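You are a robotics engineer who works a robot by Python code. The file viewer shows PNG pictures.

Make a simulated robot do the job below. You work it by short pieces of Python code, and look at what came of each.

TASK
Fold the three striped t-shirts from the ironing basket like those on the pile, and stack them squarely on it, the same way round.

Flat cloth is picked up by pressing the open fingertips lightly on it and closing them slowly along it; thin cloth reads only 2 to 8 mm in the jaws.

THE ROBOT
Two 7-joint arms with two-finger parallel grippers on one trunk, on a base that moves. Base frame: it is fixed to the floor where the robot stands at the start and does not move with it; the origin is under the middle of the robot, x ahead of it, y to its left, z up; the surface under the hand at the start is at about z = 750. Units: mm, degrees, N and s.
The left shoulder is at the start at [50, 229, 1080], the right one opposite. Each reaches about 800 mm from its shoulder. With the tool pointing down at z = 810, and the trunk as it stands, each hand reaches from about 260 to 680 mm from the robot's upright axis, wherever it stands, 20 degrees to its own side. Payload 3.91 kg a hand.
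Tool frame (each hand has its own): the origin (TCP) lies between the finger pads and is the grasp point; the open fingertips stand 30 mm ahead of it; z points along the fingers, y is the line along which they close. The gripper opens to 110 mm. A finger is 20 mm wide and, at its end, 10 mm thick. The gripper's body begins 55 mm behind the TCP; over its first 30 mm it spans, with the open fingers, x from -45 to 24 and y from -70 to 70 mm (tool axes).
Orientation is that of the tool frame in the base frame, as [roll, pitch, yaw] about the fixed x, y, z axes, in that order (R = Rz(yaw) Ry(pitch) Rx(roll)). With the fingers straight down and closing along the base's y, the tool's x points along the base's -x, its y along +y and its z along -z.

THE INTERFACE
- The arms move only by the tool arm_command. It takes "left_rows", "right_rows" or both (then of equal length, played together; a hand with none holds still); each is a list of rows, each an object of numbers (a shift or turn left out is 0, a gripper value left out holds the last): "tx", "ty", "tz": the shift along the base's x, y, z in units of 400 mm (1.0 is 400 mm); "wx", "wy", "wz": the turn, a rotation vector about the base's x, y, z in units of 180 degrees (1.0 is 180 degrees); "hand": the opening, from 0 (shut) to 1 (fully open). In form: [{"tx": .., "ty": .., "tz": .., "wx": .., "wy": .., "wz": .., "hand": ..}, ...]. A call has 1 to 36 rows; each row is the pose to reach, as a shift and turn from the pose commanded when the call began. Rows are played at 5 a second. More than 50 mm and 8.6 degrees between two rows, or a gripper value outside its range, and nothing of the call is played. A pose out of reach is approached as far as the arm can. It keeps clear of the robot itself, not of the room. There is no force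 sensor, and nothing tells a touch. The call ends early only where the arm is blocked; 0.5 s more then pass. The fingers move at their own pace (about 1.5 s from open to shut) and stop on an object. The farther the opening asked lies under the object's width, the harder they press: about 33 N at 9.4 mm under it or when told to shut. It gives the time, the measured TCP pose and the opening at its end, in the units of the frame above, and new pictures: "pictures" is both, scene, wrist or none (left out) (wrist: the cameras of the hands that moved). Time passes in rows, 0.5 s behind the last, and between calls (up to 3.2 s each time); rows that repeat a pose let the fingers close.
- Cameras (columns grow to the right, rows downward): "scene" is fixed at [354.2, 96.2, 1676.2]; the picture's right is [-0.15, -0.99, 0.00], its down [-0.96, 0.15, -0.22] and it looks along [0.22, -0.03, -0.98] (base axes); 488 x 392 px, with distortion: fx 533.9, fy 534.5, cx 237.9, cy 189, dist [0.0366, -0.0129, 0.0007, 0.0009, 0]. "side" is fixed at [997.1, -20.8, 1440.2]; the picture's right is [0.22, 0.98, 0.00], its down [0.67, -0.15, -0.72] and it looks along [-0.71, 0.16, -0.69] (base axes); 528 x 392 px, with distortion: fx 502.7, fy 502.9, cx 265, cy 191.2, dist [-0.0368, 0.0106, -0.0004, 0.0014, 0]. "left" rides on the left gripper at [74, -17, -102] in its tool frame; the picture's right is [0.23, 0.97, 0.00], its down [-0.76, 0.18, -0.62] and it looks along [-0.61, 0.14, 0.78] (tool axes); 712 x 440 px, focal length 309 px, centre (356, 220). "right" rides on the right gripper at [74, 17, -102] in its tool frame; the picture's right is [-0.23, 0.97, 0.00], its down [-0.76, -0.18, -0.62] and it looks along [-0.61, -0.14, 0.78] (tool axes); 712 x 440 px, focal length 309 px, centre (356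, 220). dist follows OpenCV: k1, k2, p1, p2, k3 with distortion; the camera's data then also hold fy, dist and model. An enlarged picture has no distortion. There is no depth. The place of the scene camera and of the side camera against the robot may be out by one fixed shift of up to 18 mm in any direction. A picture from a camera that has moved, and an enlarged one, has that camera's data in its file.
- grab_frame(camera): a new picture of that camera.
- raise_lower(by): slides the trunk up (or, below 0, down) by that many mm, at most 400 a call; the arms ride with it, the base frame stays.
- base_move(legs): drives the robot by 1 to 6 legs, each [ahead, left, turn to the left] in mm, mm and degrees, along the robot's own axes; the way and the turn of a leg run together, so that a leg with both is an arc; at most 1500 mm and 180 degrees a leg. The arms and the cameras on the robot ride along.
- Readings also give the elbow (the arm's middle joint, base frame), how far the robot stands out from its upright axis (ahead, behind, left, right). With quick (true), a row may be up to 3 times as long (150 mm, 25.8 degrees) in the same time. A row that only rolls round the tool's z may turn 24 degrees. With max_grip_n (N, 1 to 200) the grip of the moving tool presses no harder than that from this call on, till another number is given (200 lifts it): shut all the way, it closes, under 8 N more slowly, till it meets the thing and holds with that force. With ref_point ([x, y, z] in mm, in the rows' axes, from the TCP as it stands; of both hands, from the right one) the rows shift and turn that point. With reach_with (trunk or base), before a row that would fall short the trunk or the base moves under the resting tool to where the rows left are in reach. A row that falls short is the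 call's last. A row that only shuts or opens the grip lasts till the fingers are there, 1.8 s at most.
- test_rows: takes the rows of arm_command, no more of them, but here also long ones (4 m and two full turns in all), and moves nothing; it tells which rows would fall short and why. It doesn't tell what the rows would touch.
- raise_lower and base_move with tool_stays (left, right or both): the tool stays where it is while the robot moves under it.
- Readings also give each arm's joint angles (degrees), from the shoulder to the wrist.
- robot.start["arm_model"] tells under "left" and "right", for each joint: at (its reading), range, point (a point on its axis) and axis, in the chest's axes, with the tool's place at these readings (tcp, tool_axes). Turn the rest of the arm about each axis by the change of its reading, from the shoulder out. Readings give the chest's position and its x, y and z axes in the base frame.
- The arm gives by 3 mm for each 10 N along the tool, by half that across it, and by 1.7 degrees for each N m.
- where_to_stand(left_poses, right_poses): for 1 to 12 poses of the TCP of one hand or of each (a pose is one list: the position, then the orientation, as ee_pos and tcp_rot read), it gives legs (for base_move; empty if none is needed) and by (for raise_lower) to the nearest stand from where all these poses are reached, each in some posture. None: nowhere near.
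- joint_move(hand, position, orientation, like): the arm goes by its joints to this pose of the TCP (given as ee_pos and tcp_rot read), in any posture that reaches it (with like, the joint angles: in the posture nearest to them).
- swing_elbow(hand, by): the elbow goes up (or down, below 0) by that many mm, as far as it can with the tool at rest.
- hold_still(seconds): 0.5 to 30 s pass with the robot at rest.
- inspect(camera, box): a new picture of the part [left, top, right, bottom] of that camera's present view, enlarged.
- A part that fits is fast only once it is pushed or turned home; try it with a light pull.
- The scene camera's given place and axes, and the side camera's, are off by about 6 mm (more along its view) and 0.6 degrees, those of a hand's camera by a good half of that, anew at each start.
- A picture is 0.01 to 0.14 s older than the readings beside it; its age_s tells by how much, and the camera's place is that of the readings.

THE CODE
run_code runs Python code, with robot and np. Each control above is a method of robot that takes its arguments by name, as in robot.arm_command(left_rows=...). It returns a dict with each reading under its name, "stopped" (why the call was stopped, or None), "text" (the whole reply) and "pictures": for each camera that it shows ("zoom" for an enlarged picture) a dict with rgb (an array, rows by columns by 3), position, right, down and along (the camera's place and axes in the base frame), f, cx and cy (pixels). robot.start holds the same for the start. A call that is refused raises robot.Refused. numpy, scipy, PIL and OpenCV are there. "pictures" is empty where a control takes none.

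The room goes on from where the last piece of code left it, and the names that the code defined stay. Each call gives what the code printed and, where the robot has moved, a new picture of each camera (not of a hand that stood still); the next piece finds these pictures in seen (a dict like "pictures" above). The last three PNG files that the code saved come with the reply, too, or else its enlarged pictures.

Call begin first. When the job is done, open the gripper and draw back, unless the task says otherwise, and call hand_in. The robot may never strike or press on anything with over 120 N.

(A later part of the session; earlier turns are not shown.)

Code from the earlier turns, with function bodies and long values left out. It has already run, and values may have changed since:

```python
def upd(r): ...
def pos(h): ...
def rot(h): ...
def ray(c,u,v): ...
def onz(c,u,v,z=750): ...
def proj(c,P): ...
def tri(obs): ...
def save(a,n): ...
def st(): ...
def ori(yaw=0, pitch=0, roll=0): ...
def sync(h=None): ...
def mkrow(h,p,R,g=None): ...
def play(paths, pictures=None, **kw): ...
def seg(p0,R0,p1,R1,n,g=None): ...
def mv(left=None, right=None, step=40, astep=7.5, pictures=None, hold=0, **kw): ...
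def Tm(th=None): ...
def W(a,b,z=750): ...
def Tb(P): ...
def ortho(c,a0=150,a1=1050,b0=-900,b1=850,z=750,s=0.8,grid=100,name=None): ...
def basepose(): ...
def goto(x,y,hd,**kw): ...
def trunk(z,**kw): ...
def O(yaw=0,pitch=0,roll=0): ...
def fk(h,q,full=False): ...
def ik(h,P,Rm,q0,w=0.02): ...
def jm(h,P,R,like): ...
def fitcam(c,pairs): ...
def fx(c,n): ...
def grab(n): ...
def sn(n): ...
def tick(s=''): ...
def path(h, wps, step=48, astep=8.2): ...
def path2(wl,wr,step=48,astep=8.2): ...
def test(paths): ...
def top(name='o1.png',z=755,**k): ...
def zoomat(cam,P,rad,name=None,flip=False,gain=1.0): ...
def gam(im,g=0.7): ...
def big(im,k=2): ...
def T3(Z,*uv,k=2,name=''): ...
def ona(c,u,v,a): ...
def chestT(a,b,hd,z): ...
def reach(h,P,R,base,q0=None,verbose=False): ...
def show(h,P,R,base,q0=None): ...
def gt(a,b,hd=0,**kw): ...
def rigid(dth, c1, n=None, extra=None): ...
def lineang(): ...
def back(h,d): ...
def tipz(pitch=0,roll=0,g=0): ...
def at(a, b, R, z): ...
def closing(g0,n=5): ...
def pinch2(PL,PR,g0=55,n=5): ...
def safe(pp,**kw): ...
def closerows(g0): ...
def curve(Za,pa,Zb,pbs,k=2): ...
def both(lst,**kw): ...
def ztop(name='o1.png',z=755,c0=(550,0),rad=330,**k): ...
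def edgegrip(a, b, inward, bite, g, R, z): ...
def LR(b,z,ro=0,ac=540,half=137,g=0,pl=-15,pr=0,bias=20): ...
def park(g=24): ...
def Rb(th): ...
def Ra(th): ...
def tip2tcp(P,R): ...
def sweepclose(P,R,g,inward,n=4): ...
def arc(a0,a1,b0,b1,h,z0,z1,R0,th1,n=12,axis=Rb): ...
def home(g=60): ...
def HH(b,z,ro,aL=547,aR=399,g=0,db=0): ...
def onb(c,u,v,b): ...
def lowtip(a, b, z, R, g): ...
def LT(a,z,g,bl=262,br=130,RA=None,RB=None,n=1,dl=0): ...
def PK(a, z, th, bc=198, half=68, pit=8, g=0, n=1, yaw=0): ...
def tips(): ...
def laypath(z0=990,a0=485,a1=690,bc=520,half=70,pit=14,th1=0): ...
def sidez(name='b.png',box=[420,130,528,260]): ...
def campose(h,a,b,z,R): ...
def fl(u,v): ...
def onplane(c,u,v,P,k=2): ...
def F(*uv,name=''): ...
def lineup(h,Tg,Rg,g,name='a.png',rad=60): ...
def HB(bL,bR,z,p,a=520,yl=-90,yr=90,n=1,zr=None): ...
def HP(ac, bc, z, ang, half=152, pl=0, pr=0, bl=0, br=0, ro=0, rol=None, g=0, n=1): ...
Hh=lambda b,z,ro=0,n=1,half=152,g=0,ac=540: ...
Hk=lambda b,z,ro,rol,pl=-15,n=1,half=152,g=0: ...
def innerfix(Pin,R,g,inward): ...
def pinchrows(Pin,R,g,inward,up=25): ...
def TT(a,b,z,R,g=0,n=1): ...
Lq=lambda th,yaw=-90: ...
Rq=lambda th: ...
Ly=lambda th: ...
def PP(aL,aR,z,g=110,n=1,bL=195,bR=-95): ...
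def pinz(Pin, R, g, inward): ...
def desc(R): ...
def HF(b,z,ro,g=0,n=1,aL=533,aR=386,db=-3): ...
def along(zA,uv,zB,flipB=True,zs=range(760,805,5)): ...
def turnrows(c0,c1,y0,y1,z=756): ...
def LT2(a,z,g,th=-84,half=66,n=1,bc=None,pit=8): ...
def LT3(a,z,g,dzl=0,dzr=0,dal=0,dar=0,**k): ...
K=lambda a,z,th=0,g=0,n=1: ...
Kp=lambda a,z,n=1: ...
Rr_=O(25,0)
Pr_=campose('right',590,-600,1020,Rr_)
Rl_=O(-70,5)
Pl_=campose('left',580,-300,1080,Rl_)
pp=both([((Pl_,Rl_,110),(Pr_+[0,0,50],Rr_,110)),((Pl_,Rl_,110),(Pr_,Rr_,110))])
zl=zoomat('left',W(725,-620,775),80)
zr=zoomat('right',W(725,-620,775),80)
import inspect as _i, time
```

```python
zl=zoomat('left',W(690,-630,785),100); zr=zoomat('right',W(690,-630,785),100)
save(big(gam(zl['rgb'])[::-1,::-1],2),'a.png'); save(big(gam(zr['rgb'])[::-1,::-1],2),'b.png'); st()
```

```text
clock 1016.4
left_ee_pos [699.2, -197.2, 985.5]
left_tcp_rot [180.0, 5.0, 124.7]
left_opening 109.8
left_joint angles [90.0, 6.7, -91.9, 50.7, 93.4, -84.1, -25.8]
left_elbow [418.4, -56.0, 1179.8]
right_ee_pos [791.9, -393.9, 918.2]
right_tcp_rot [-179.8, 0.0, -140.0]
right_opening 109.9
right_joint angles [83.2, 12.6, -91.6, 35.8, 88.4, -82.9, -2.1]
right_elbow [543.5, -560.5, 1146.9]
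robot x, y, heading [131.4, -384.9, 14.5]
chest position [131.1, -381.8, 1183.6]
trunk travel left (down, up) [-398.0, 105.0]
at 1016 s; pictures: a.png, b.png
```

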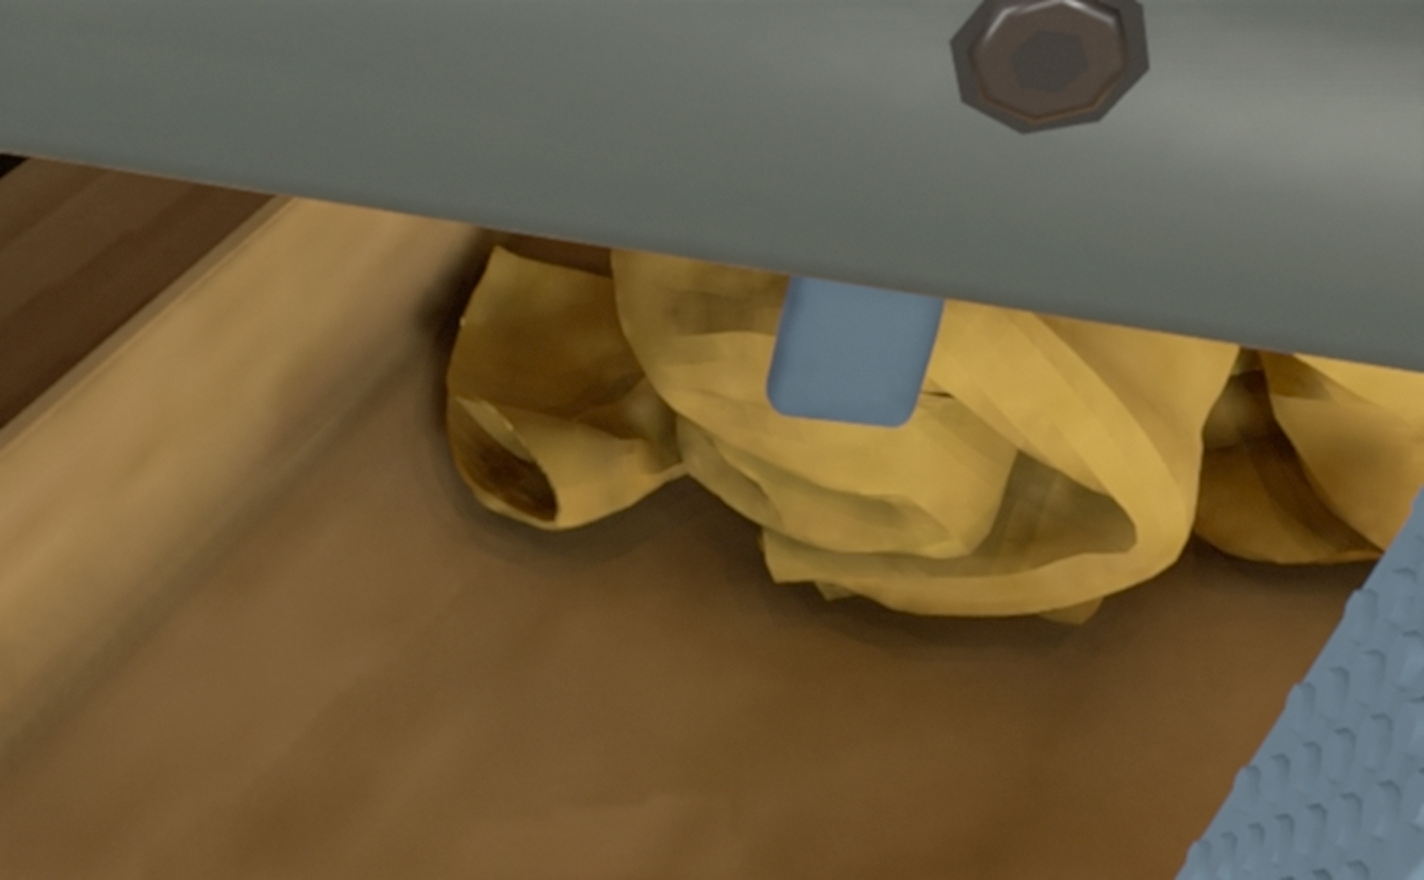

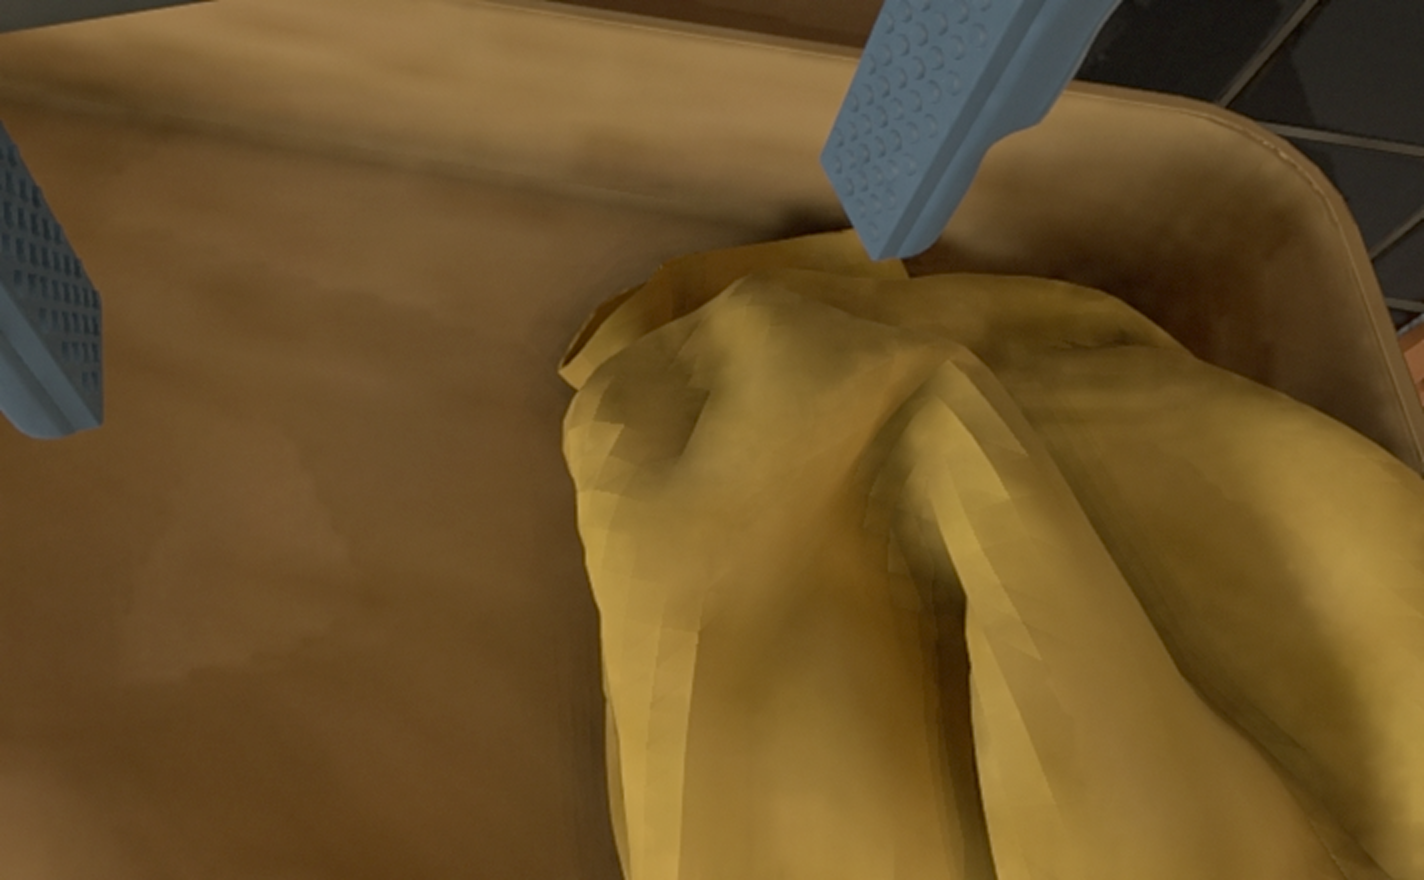

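```python
t0=time.time(); sync()
safe({'left':path('left',[(W(560,-250,1080),O(-50,5),110)])})
gt(68,-420,0,tool_stays='right'); trunk(1140,tool_stays='right')
Rg=O(34,4); Pg=W(717,-608,759)
pp={'right':path('right',[(tip2tcp(Pg,Rg)+[0,0,110],Rg,66)])}
safe(pp)
test({'right':path('right',[(tip2tcp(Pg,Rg),Rg,66)])})
zr=lineup('right',Pg,Rg,66,'b.png',80); zl=lineup('left',Pg,Rg,66,'a.png',80); tick()
```

```text
base [ 174.2 -388.2   15.3] table [  67.8 -420.1]
every row is in reach
 sim 1021.7 wall 14 | L [ 599.3 -261.2 1032.6] 109.8 R [ 712.5 -607.4  899.1] 66.8
at 1022 s; pictures: scene, right, left, side, b.png, a.png
```

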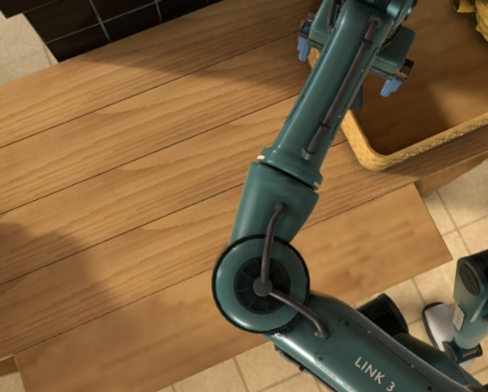

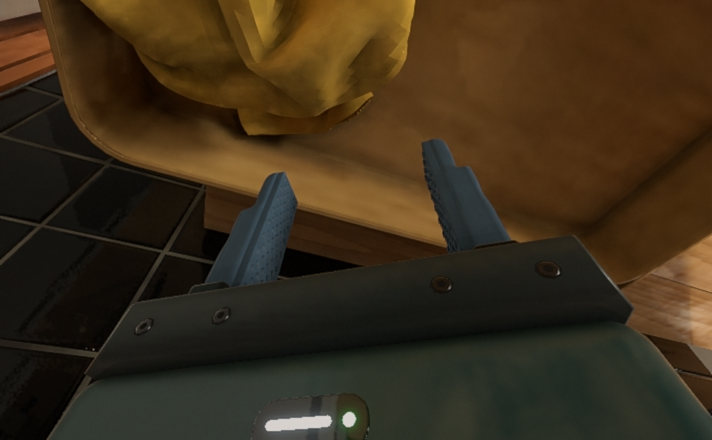

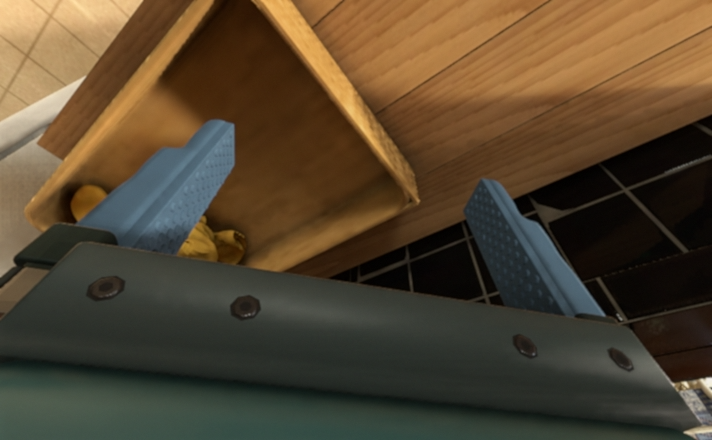

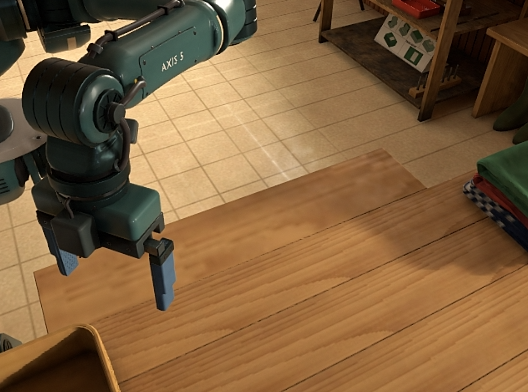

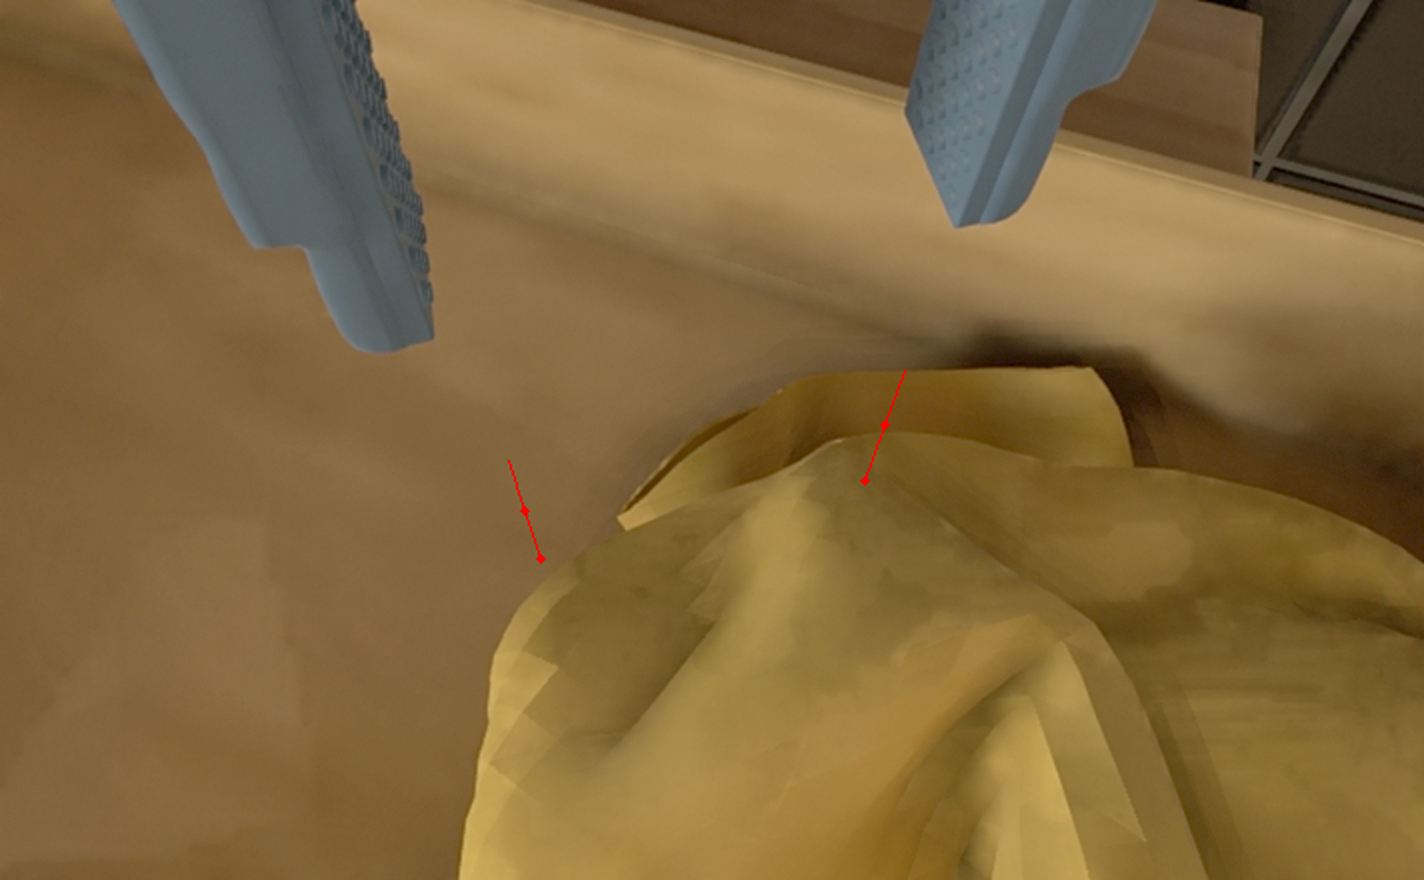

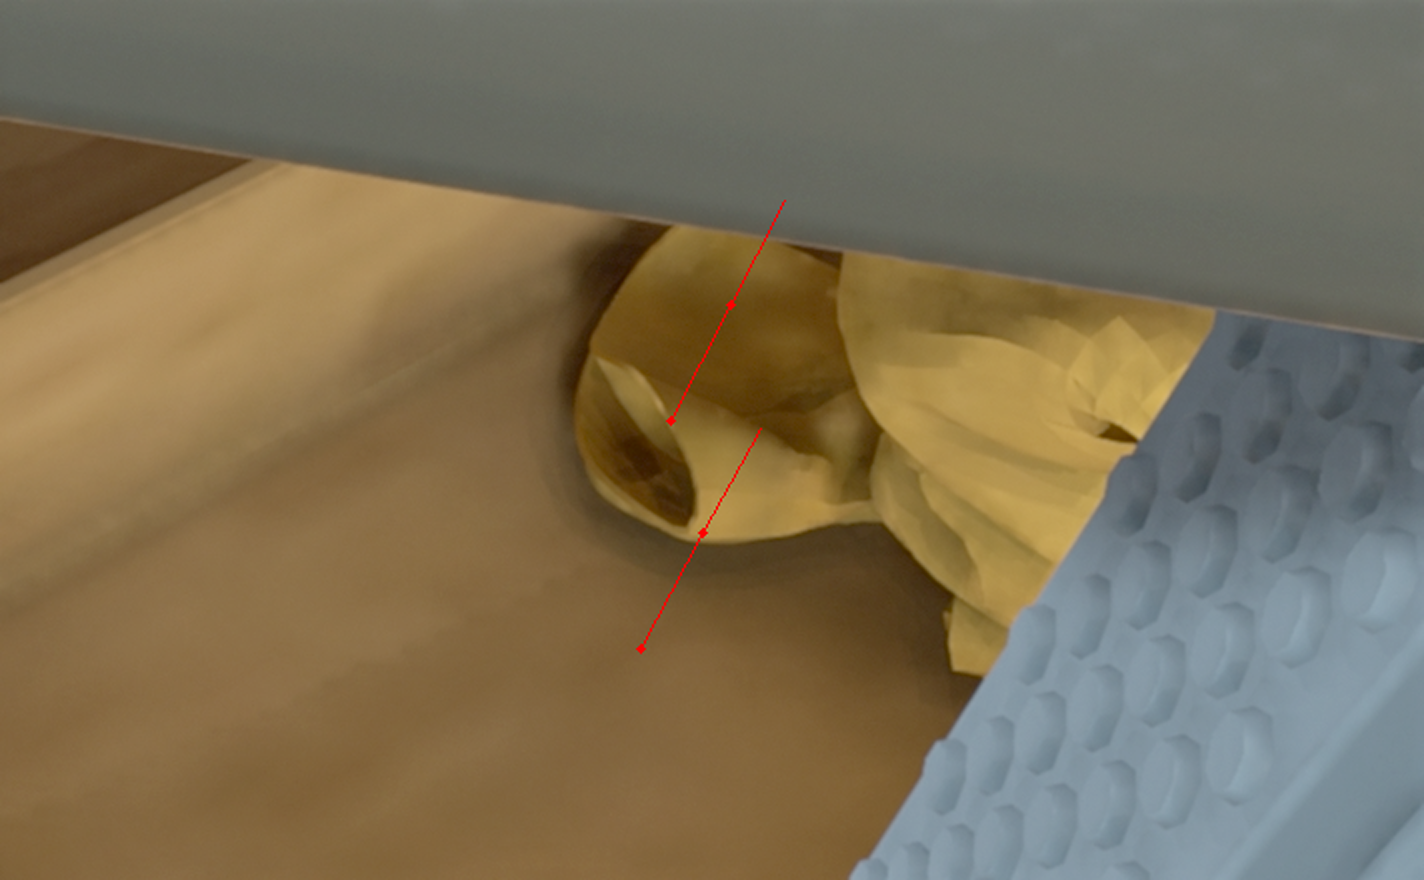

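```python
t0=time.time()
Pg=W(716,-614,760); Pt=tip2tcp(Pg,Rg)
safe({'right':path('right',[(Pt+[0,0,50],Rg,64),(Pt+[0,0,15],Rg,64),(Pt,Rg,64,2),(Pt,Rg,30),(Pt,Rg,0,3),(Pt+[0,0,40],Rg,0)])})
zr=zoomat('right',Pg+[0,0,40],80); zl=zoomat('left',Pg+[0,0,40],80)
save(big(gam(zl['rgb'])[::-1,::-1],1),'a.png'); save(big(gam(zr['rgb'])[::-1,::-1],1),'b.png'); tick()
```

```text
sim 1029.9 wall 79 | L [ 599.4 -261.  1032.5] 109.8 R [ 713.9 -614.7  829.4] 3.5
at 1030 s; pictures: scene, right, side, a.png, b.png
```

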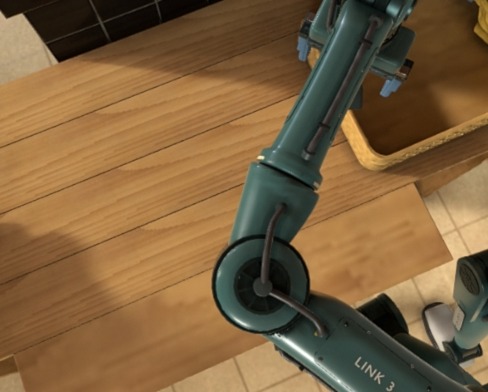

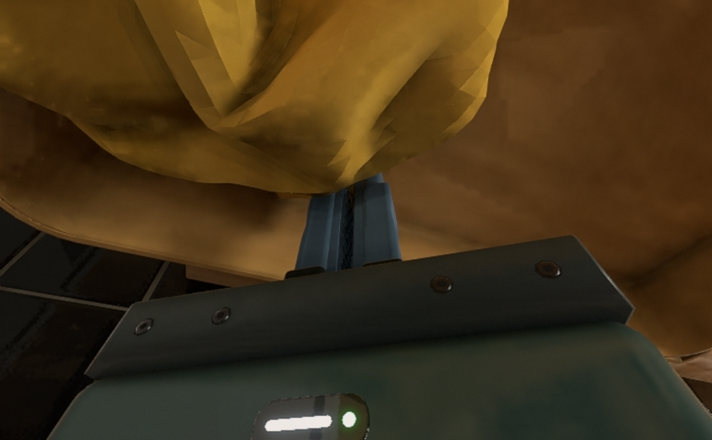

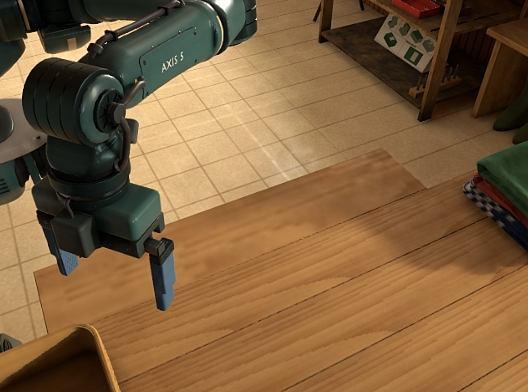

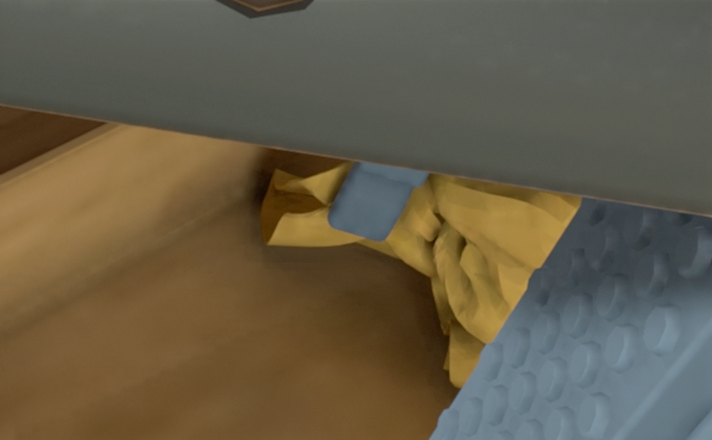

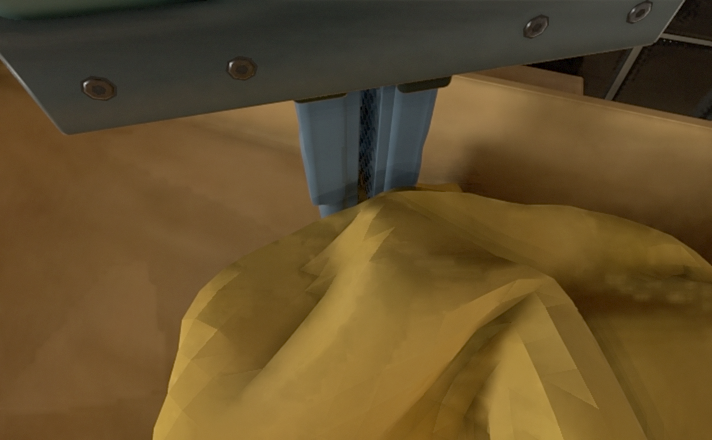

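```python
t0=time.time()
safe({'right':path('right',[(W(690,-612,950),O(30,8),0),(W(660,-600,1040),O(25,20),0)])})
trunk(1275)
pp={'right':path('right',[(W(620,-580,1330),O(20,50),0),(W(590,-560,1460),O(20,65),0)])}
safe(pp); tick()
save(grab('right')['rgb'],'b.png')
```

```text
sim 1036.5 wall 54 | L [ 600.  -261.6 1164. ] 109.8 R [ 586.1 -559.  1460.3] 3.5
at 1037 s; pictures: scene, right, left, side, b.png
```

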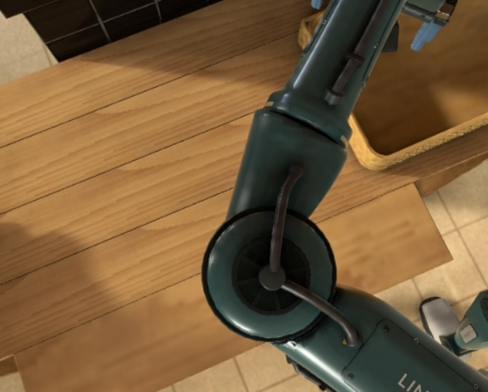

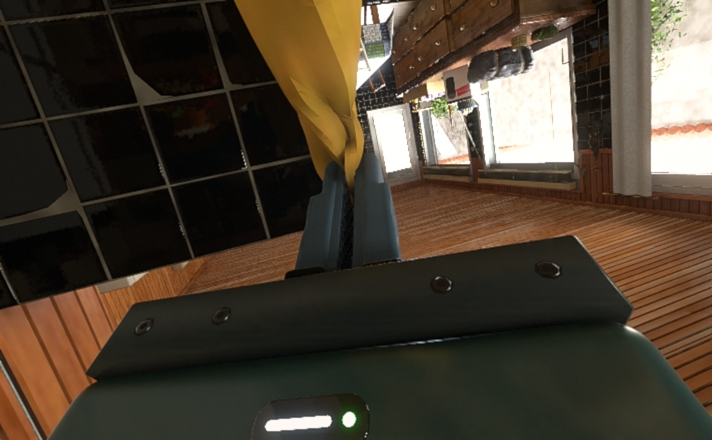

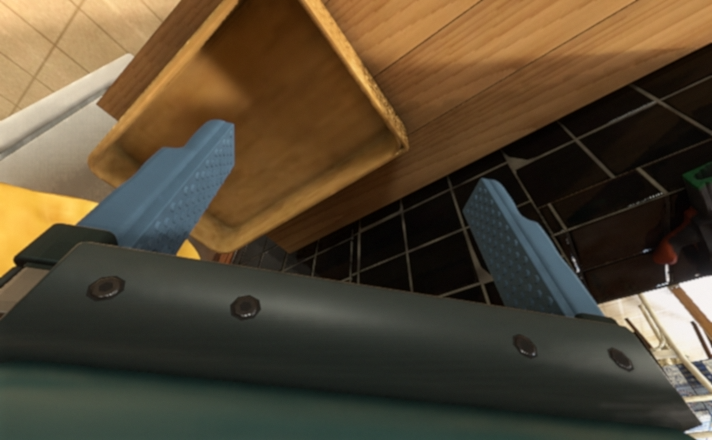

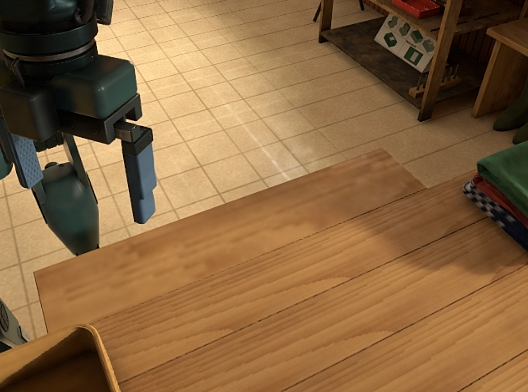

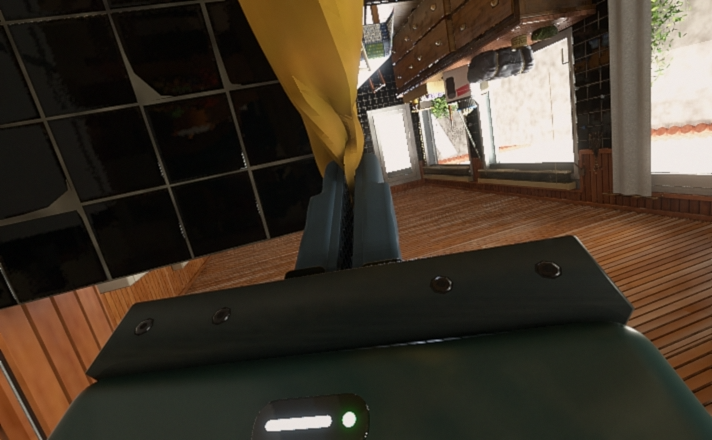

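```python
t0=time.time()
safe({'left':path('left',[(W(520,-230,1130),O(-65,55),60)])}); tick()
save(big(grab('left')['rgb'][::-1,::-1],2),'a.png'); st()
```

```text
sim 1043.0 wall 28 | L [ 518.4 -228.6 1132.4] 60.6 R [ 585.7 -559.  1460.4] 3.5
clock 1043.0
left_ee_pos [559.9, -86.6, 1132.4]
left_tcp_rot [179.9, 55.4, 129.8]
left_opening 60.6
left_joint angles [68.2, 73.3, -72.5, 117.6, 111.2, -40.0, -35.2]
left_elbow [185.4, 158.3, 1244.5]
right_ee_pos [710.4, -388.4, 1460.4]
right_tcp_rot [-179.9, 64.9, -145.0]
right_opening 3.5
right_joint angles [113.7, 45.5, -67.8, 105.1, 72.7, -74.9, 44.2]
right_elbow [535.0, -737.3, 1379.0]
robot x, y, heading [174.4, -388.2, 15.3]
chest position [175.5, -383.2, 1279.1]
trunk travel left (down, up) [-491.0, 12.0]
at 1043 s; pictures: scene, left, side, a.png
```

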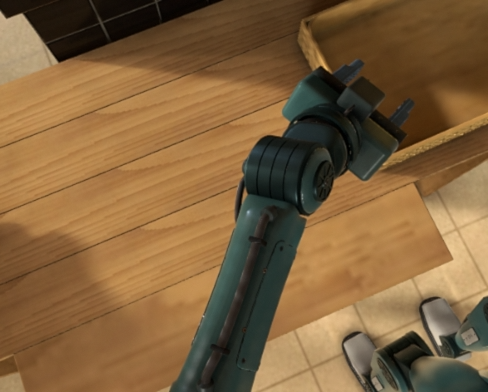

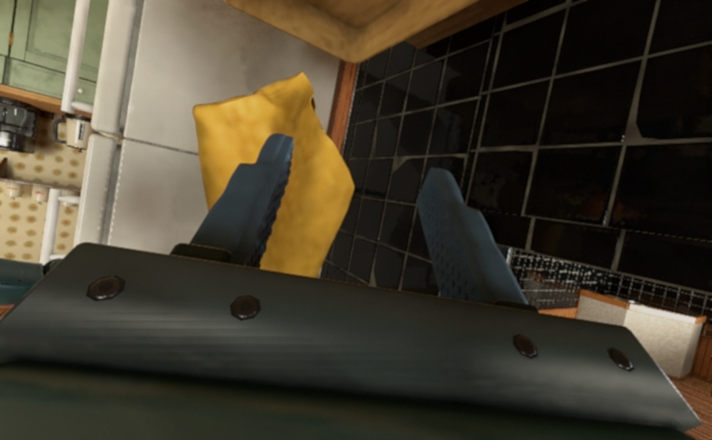

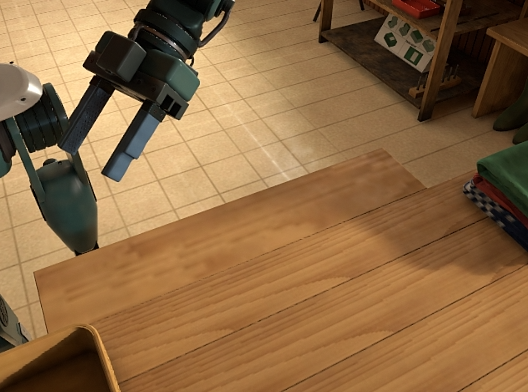

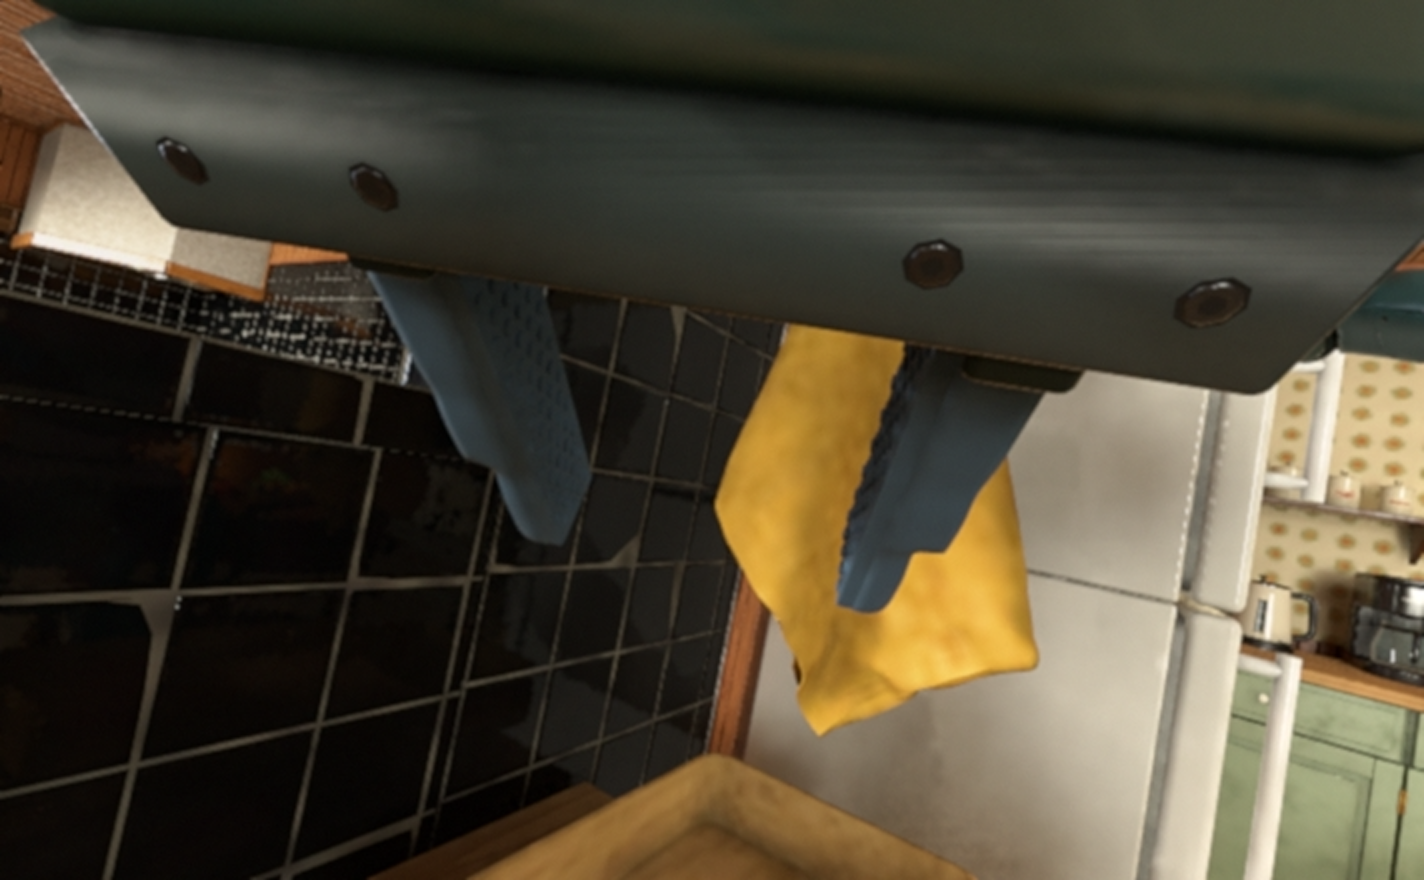

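```python
t0=time.time()
gt(15,-380,0); gt(20,100,0); tick()
save(big(grab('left')['rgb'][::-1,::-1],2),'a.png'); save(big(grab('side')['rgb'],2),'b.png')
```

```text
base [ 107.  -358.9   14.8] table [  10.5 -374.4]
base [ 2.  88.5 15.3] table [24.8 85. ]
 sim 1049.8 wall 42 | L [ 474.8  273.1 1132.8] 60.6 R [ 541.7  -59.2 1461.7] 3.5
at 1052 s; pictures: scene, right, left, side, a.png, b.png
```

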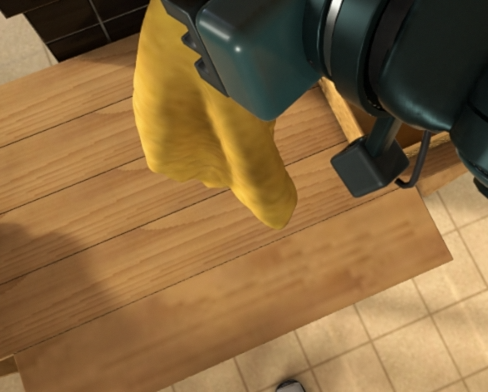

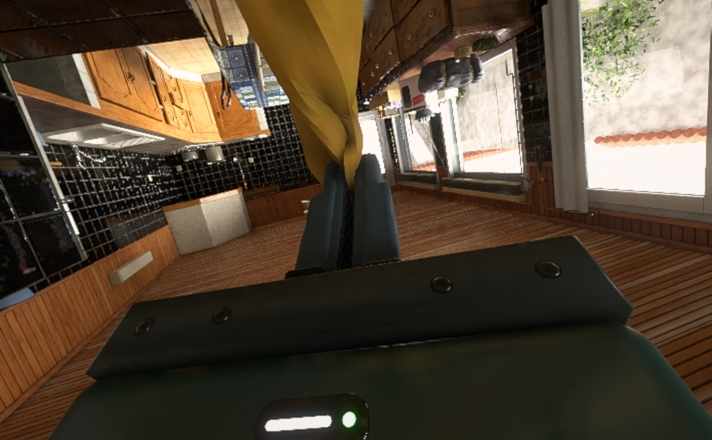

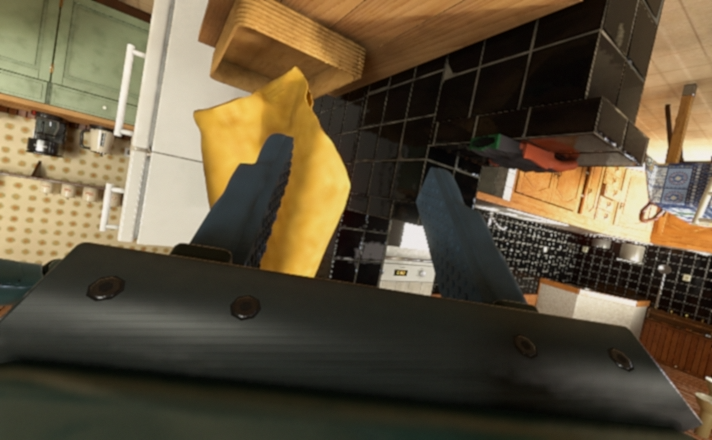

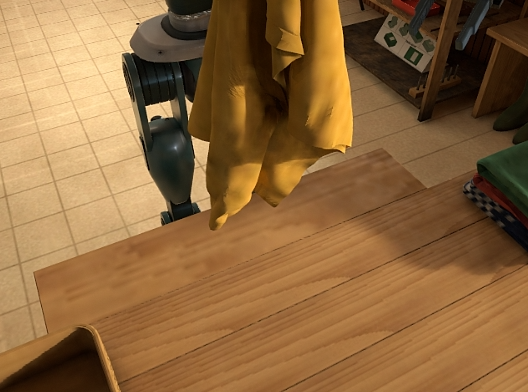

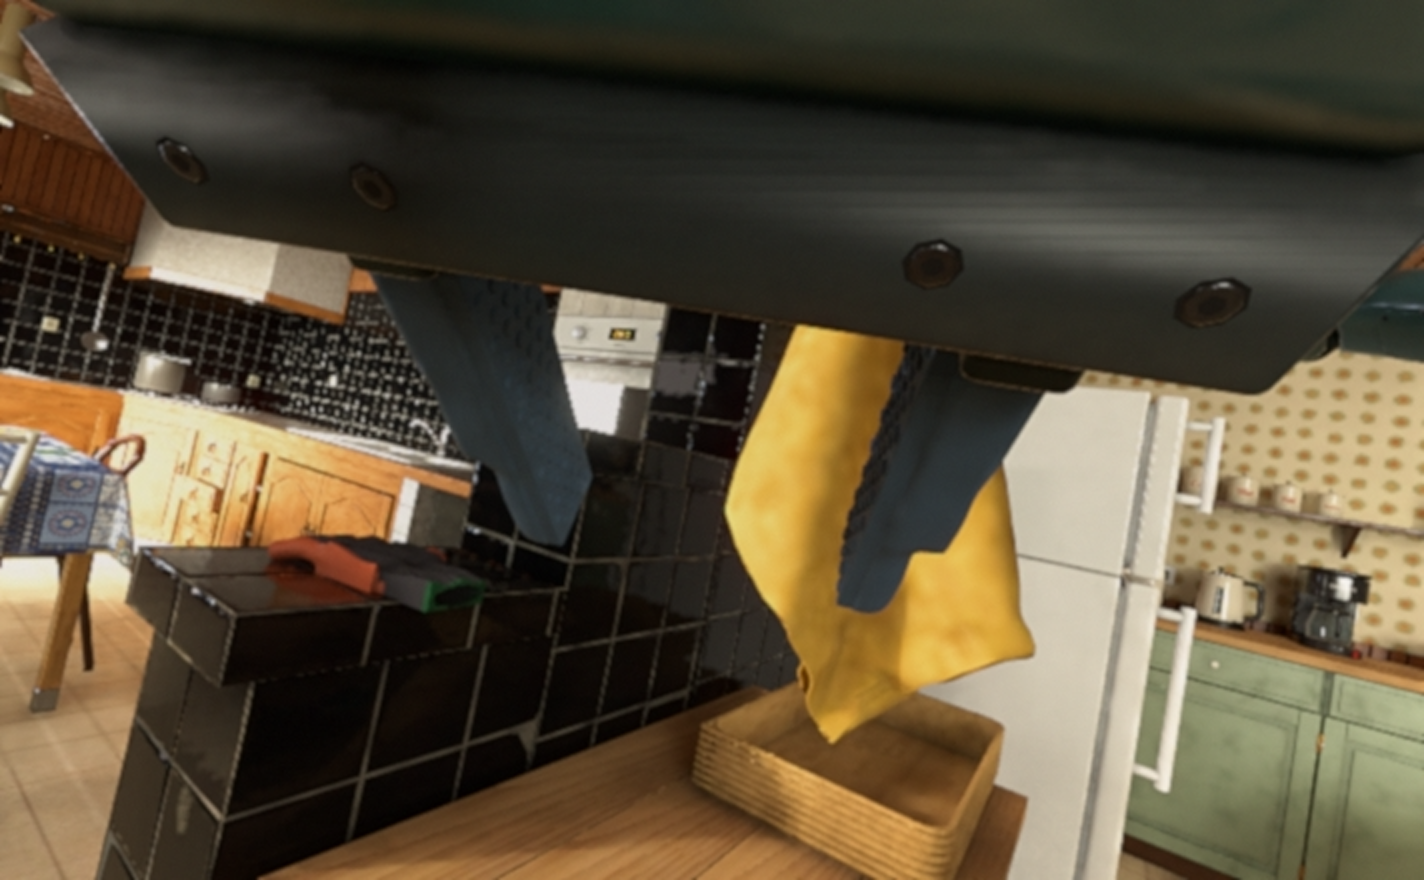

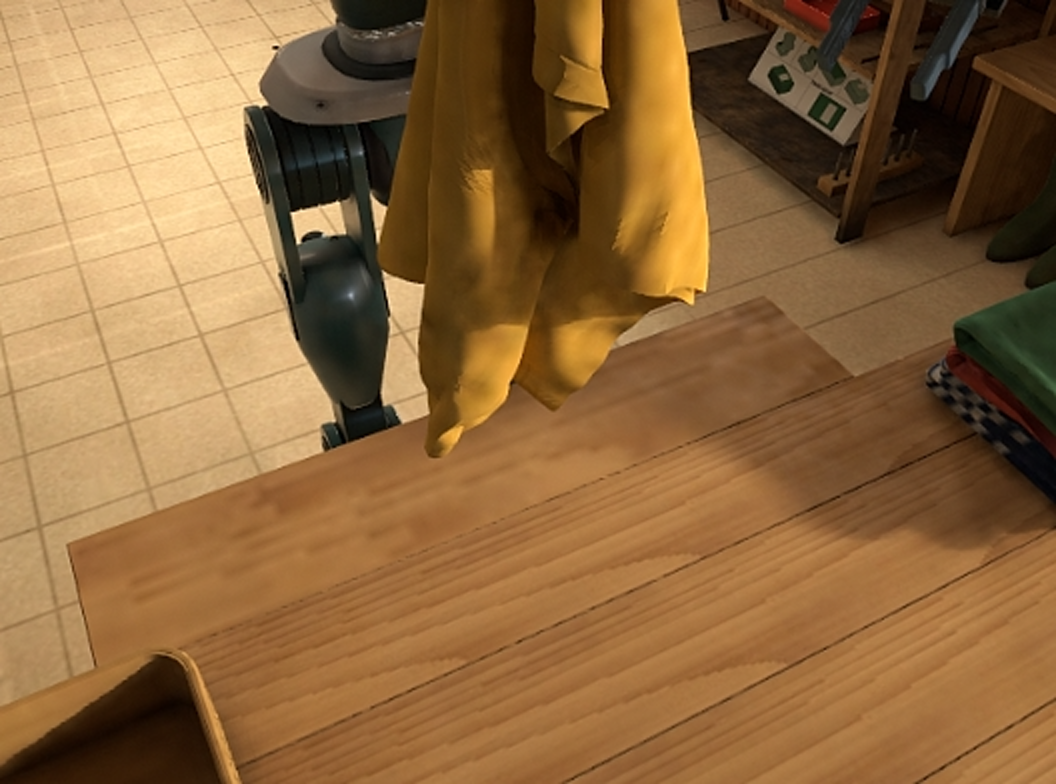

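```python
t0=time.time()
safe({'left':path('left',[(W(500,250,1080),O(-75,65),100)])}); tick()
zl=zoomat('left',W(570,-50,1010),150); zs=sidez(None,[170,90,372,240])
save(big(gam(zl['rgb'],0.9)[::-1,::-1],2),'a.png'); save(big(gam(zs['rgb']),2),'b.png'); Z=[zl,zs]; print(zs['rgb'].shape)
```

```text
sim 1055.9 wall 20 | L [ 498.   250.8 1079.3] 100.3 R [ 540.9  -59.8 1461.4] 3.5
(393, 528, 3)
at 1057 s; pictures: scene, left, side, a.png, b.png
```

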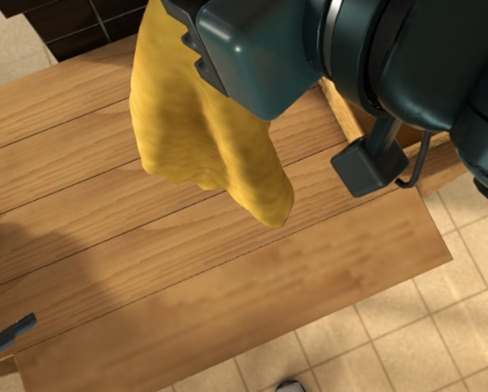

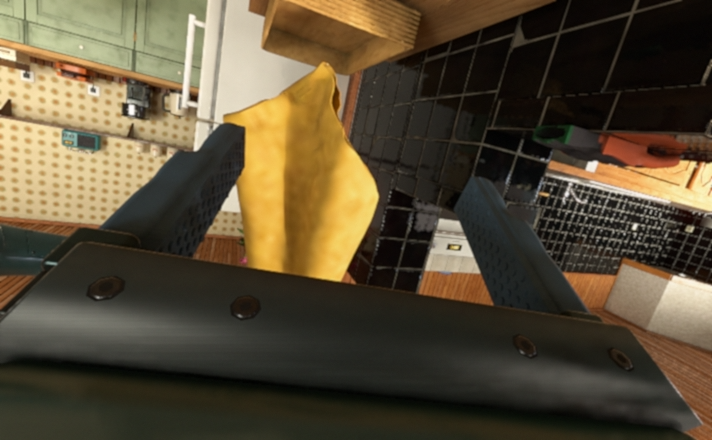

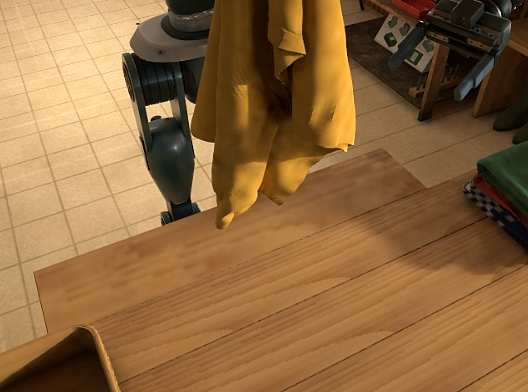

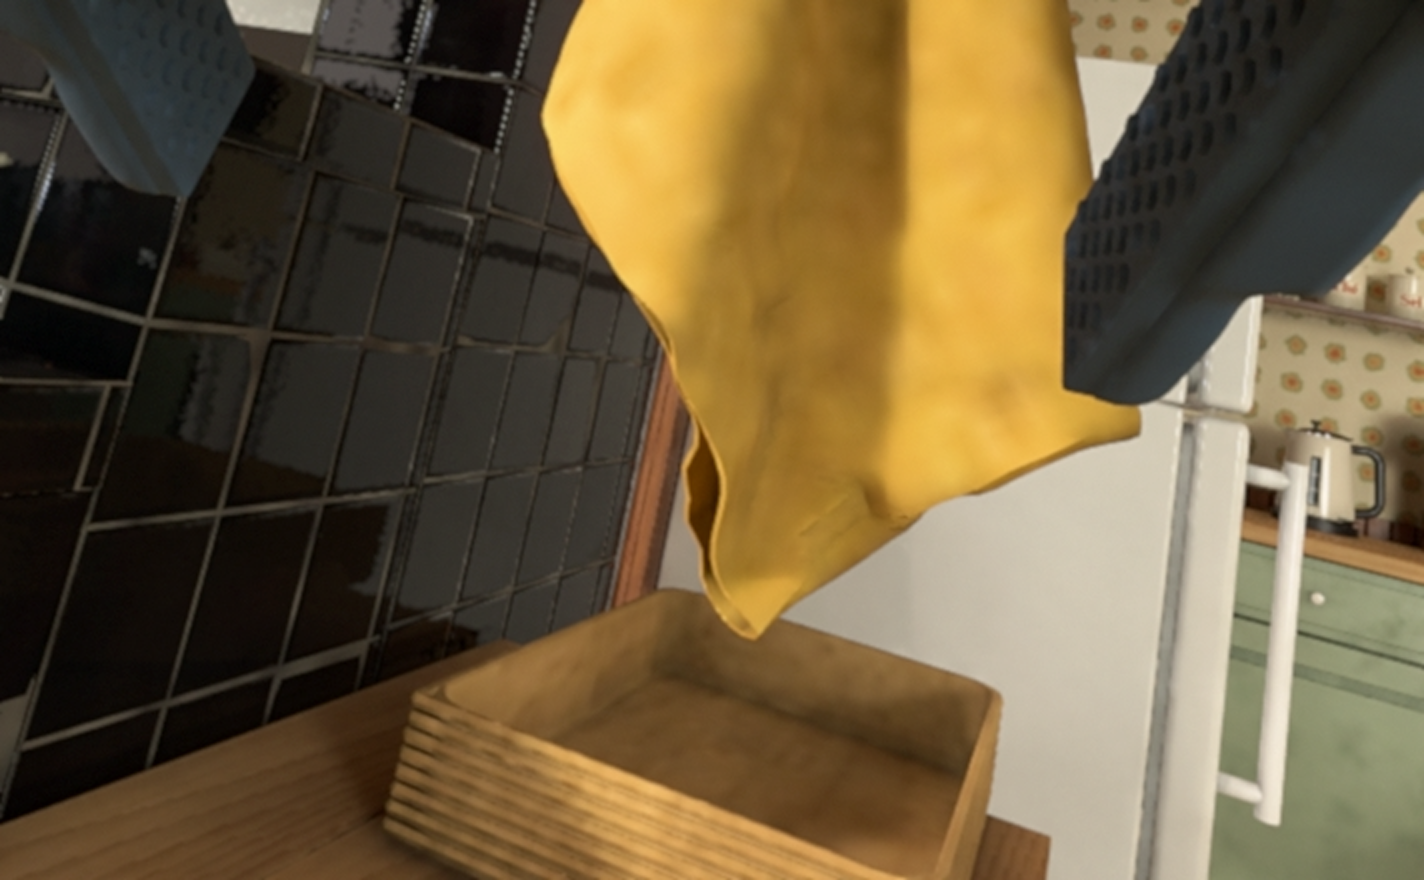

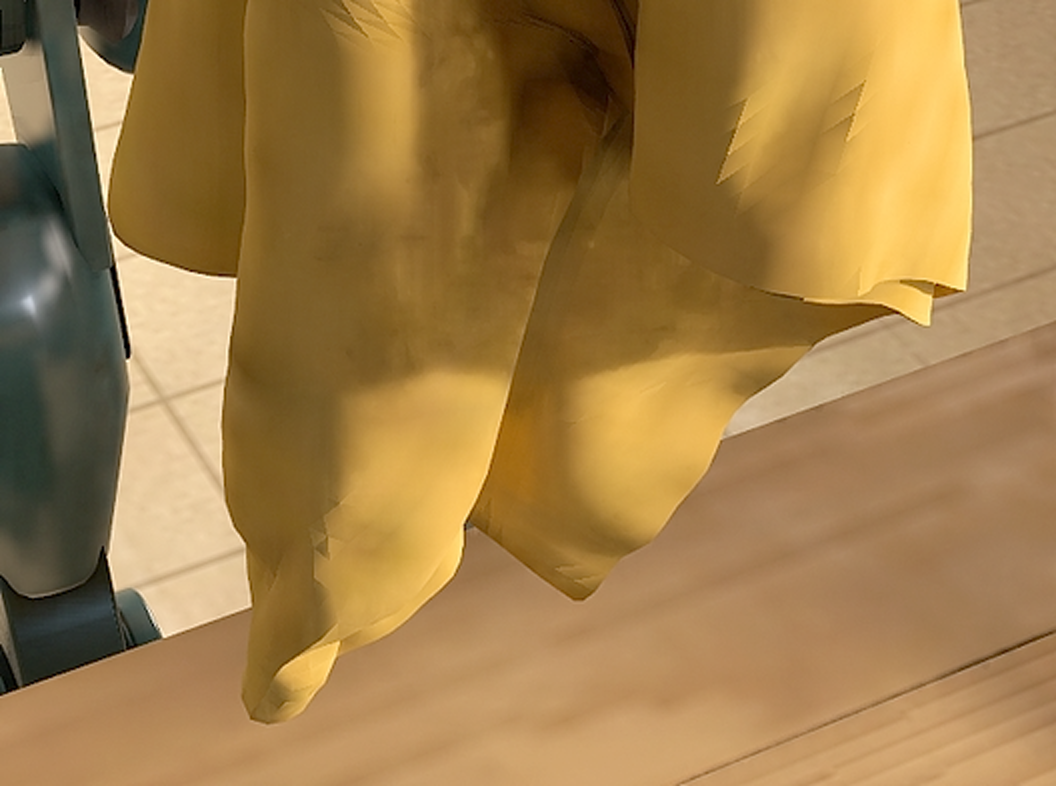

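```python
t0=time.time()
upd(robot.hold_still(seconds=4))
zl=zoomat('left',W(570,-50,1010),150); zs=sidez(None,[170,90,372,240])
save(big(gam(zl['rgb'],0.9)[::-1,::-1],2),'a.png'); save(big(gam(zs['rgb']),2),'b.png'); Z=[zl,zs]; tick()
```

```text
sim 1061.2 wall 22 | L [ 497.8  251.  1079.3] 100.3 R [ 541.1  -59.8 1461.3] 3.5
at 1061 s; pictures: scene, side, a.png, b.png
```

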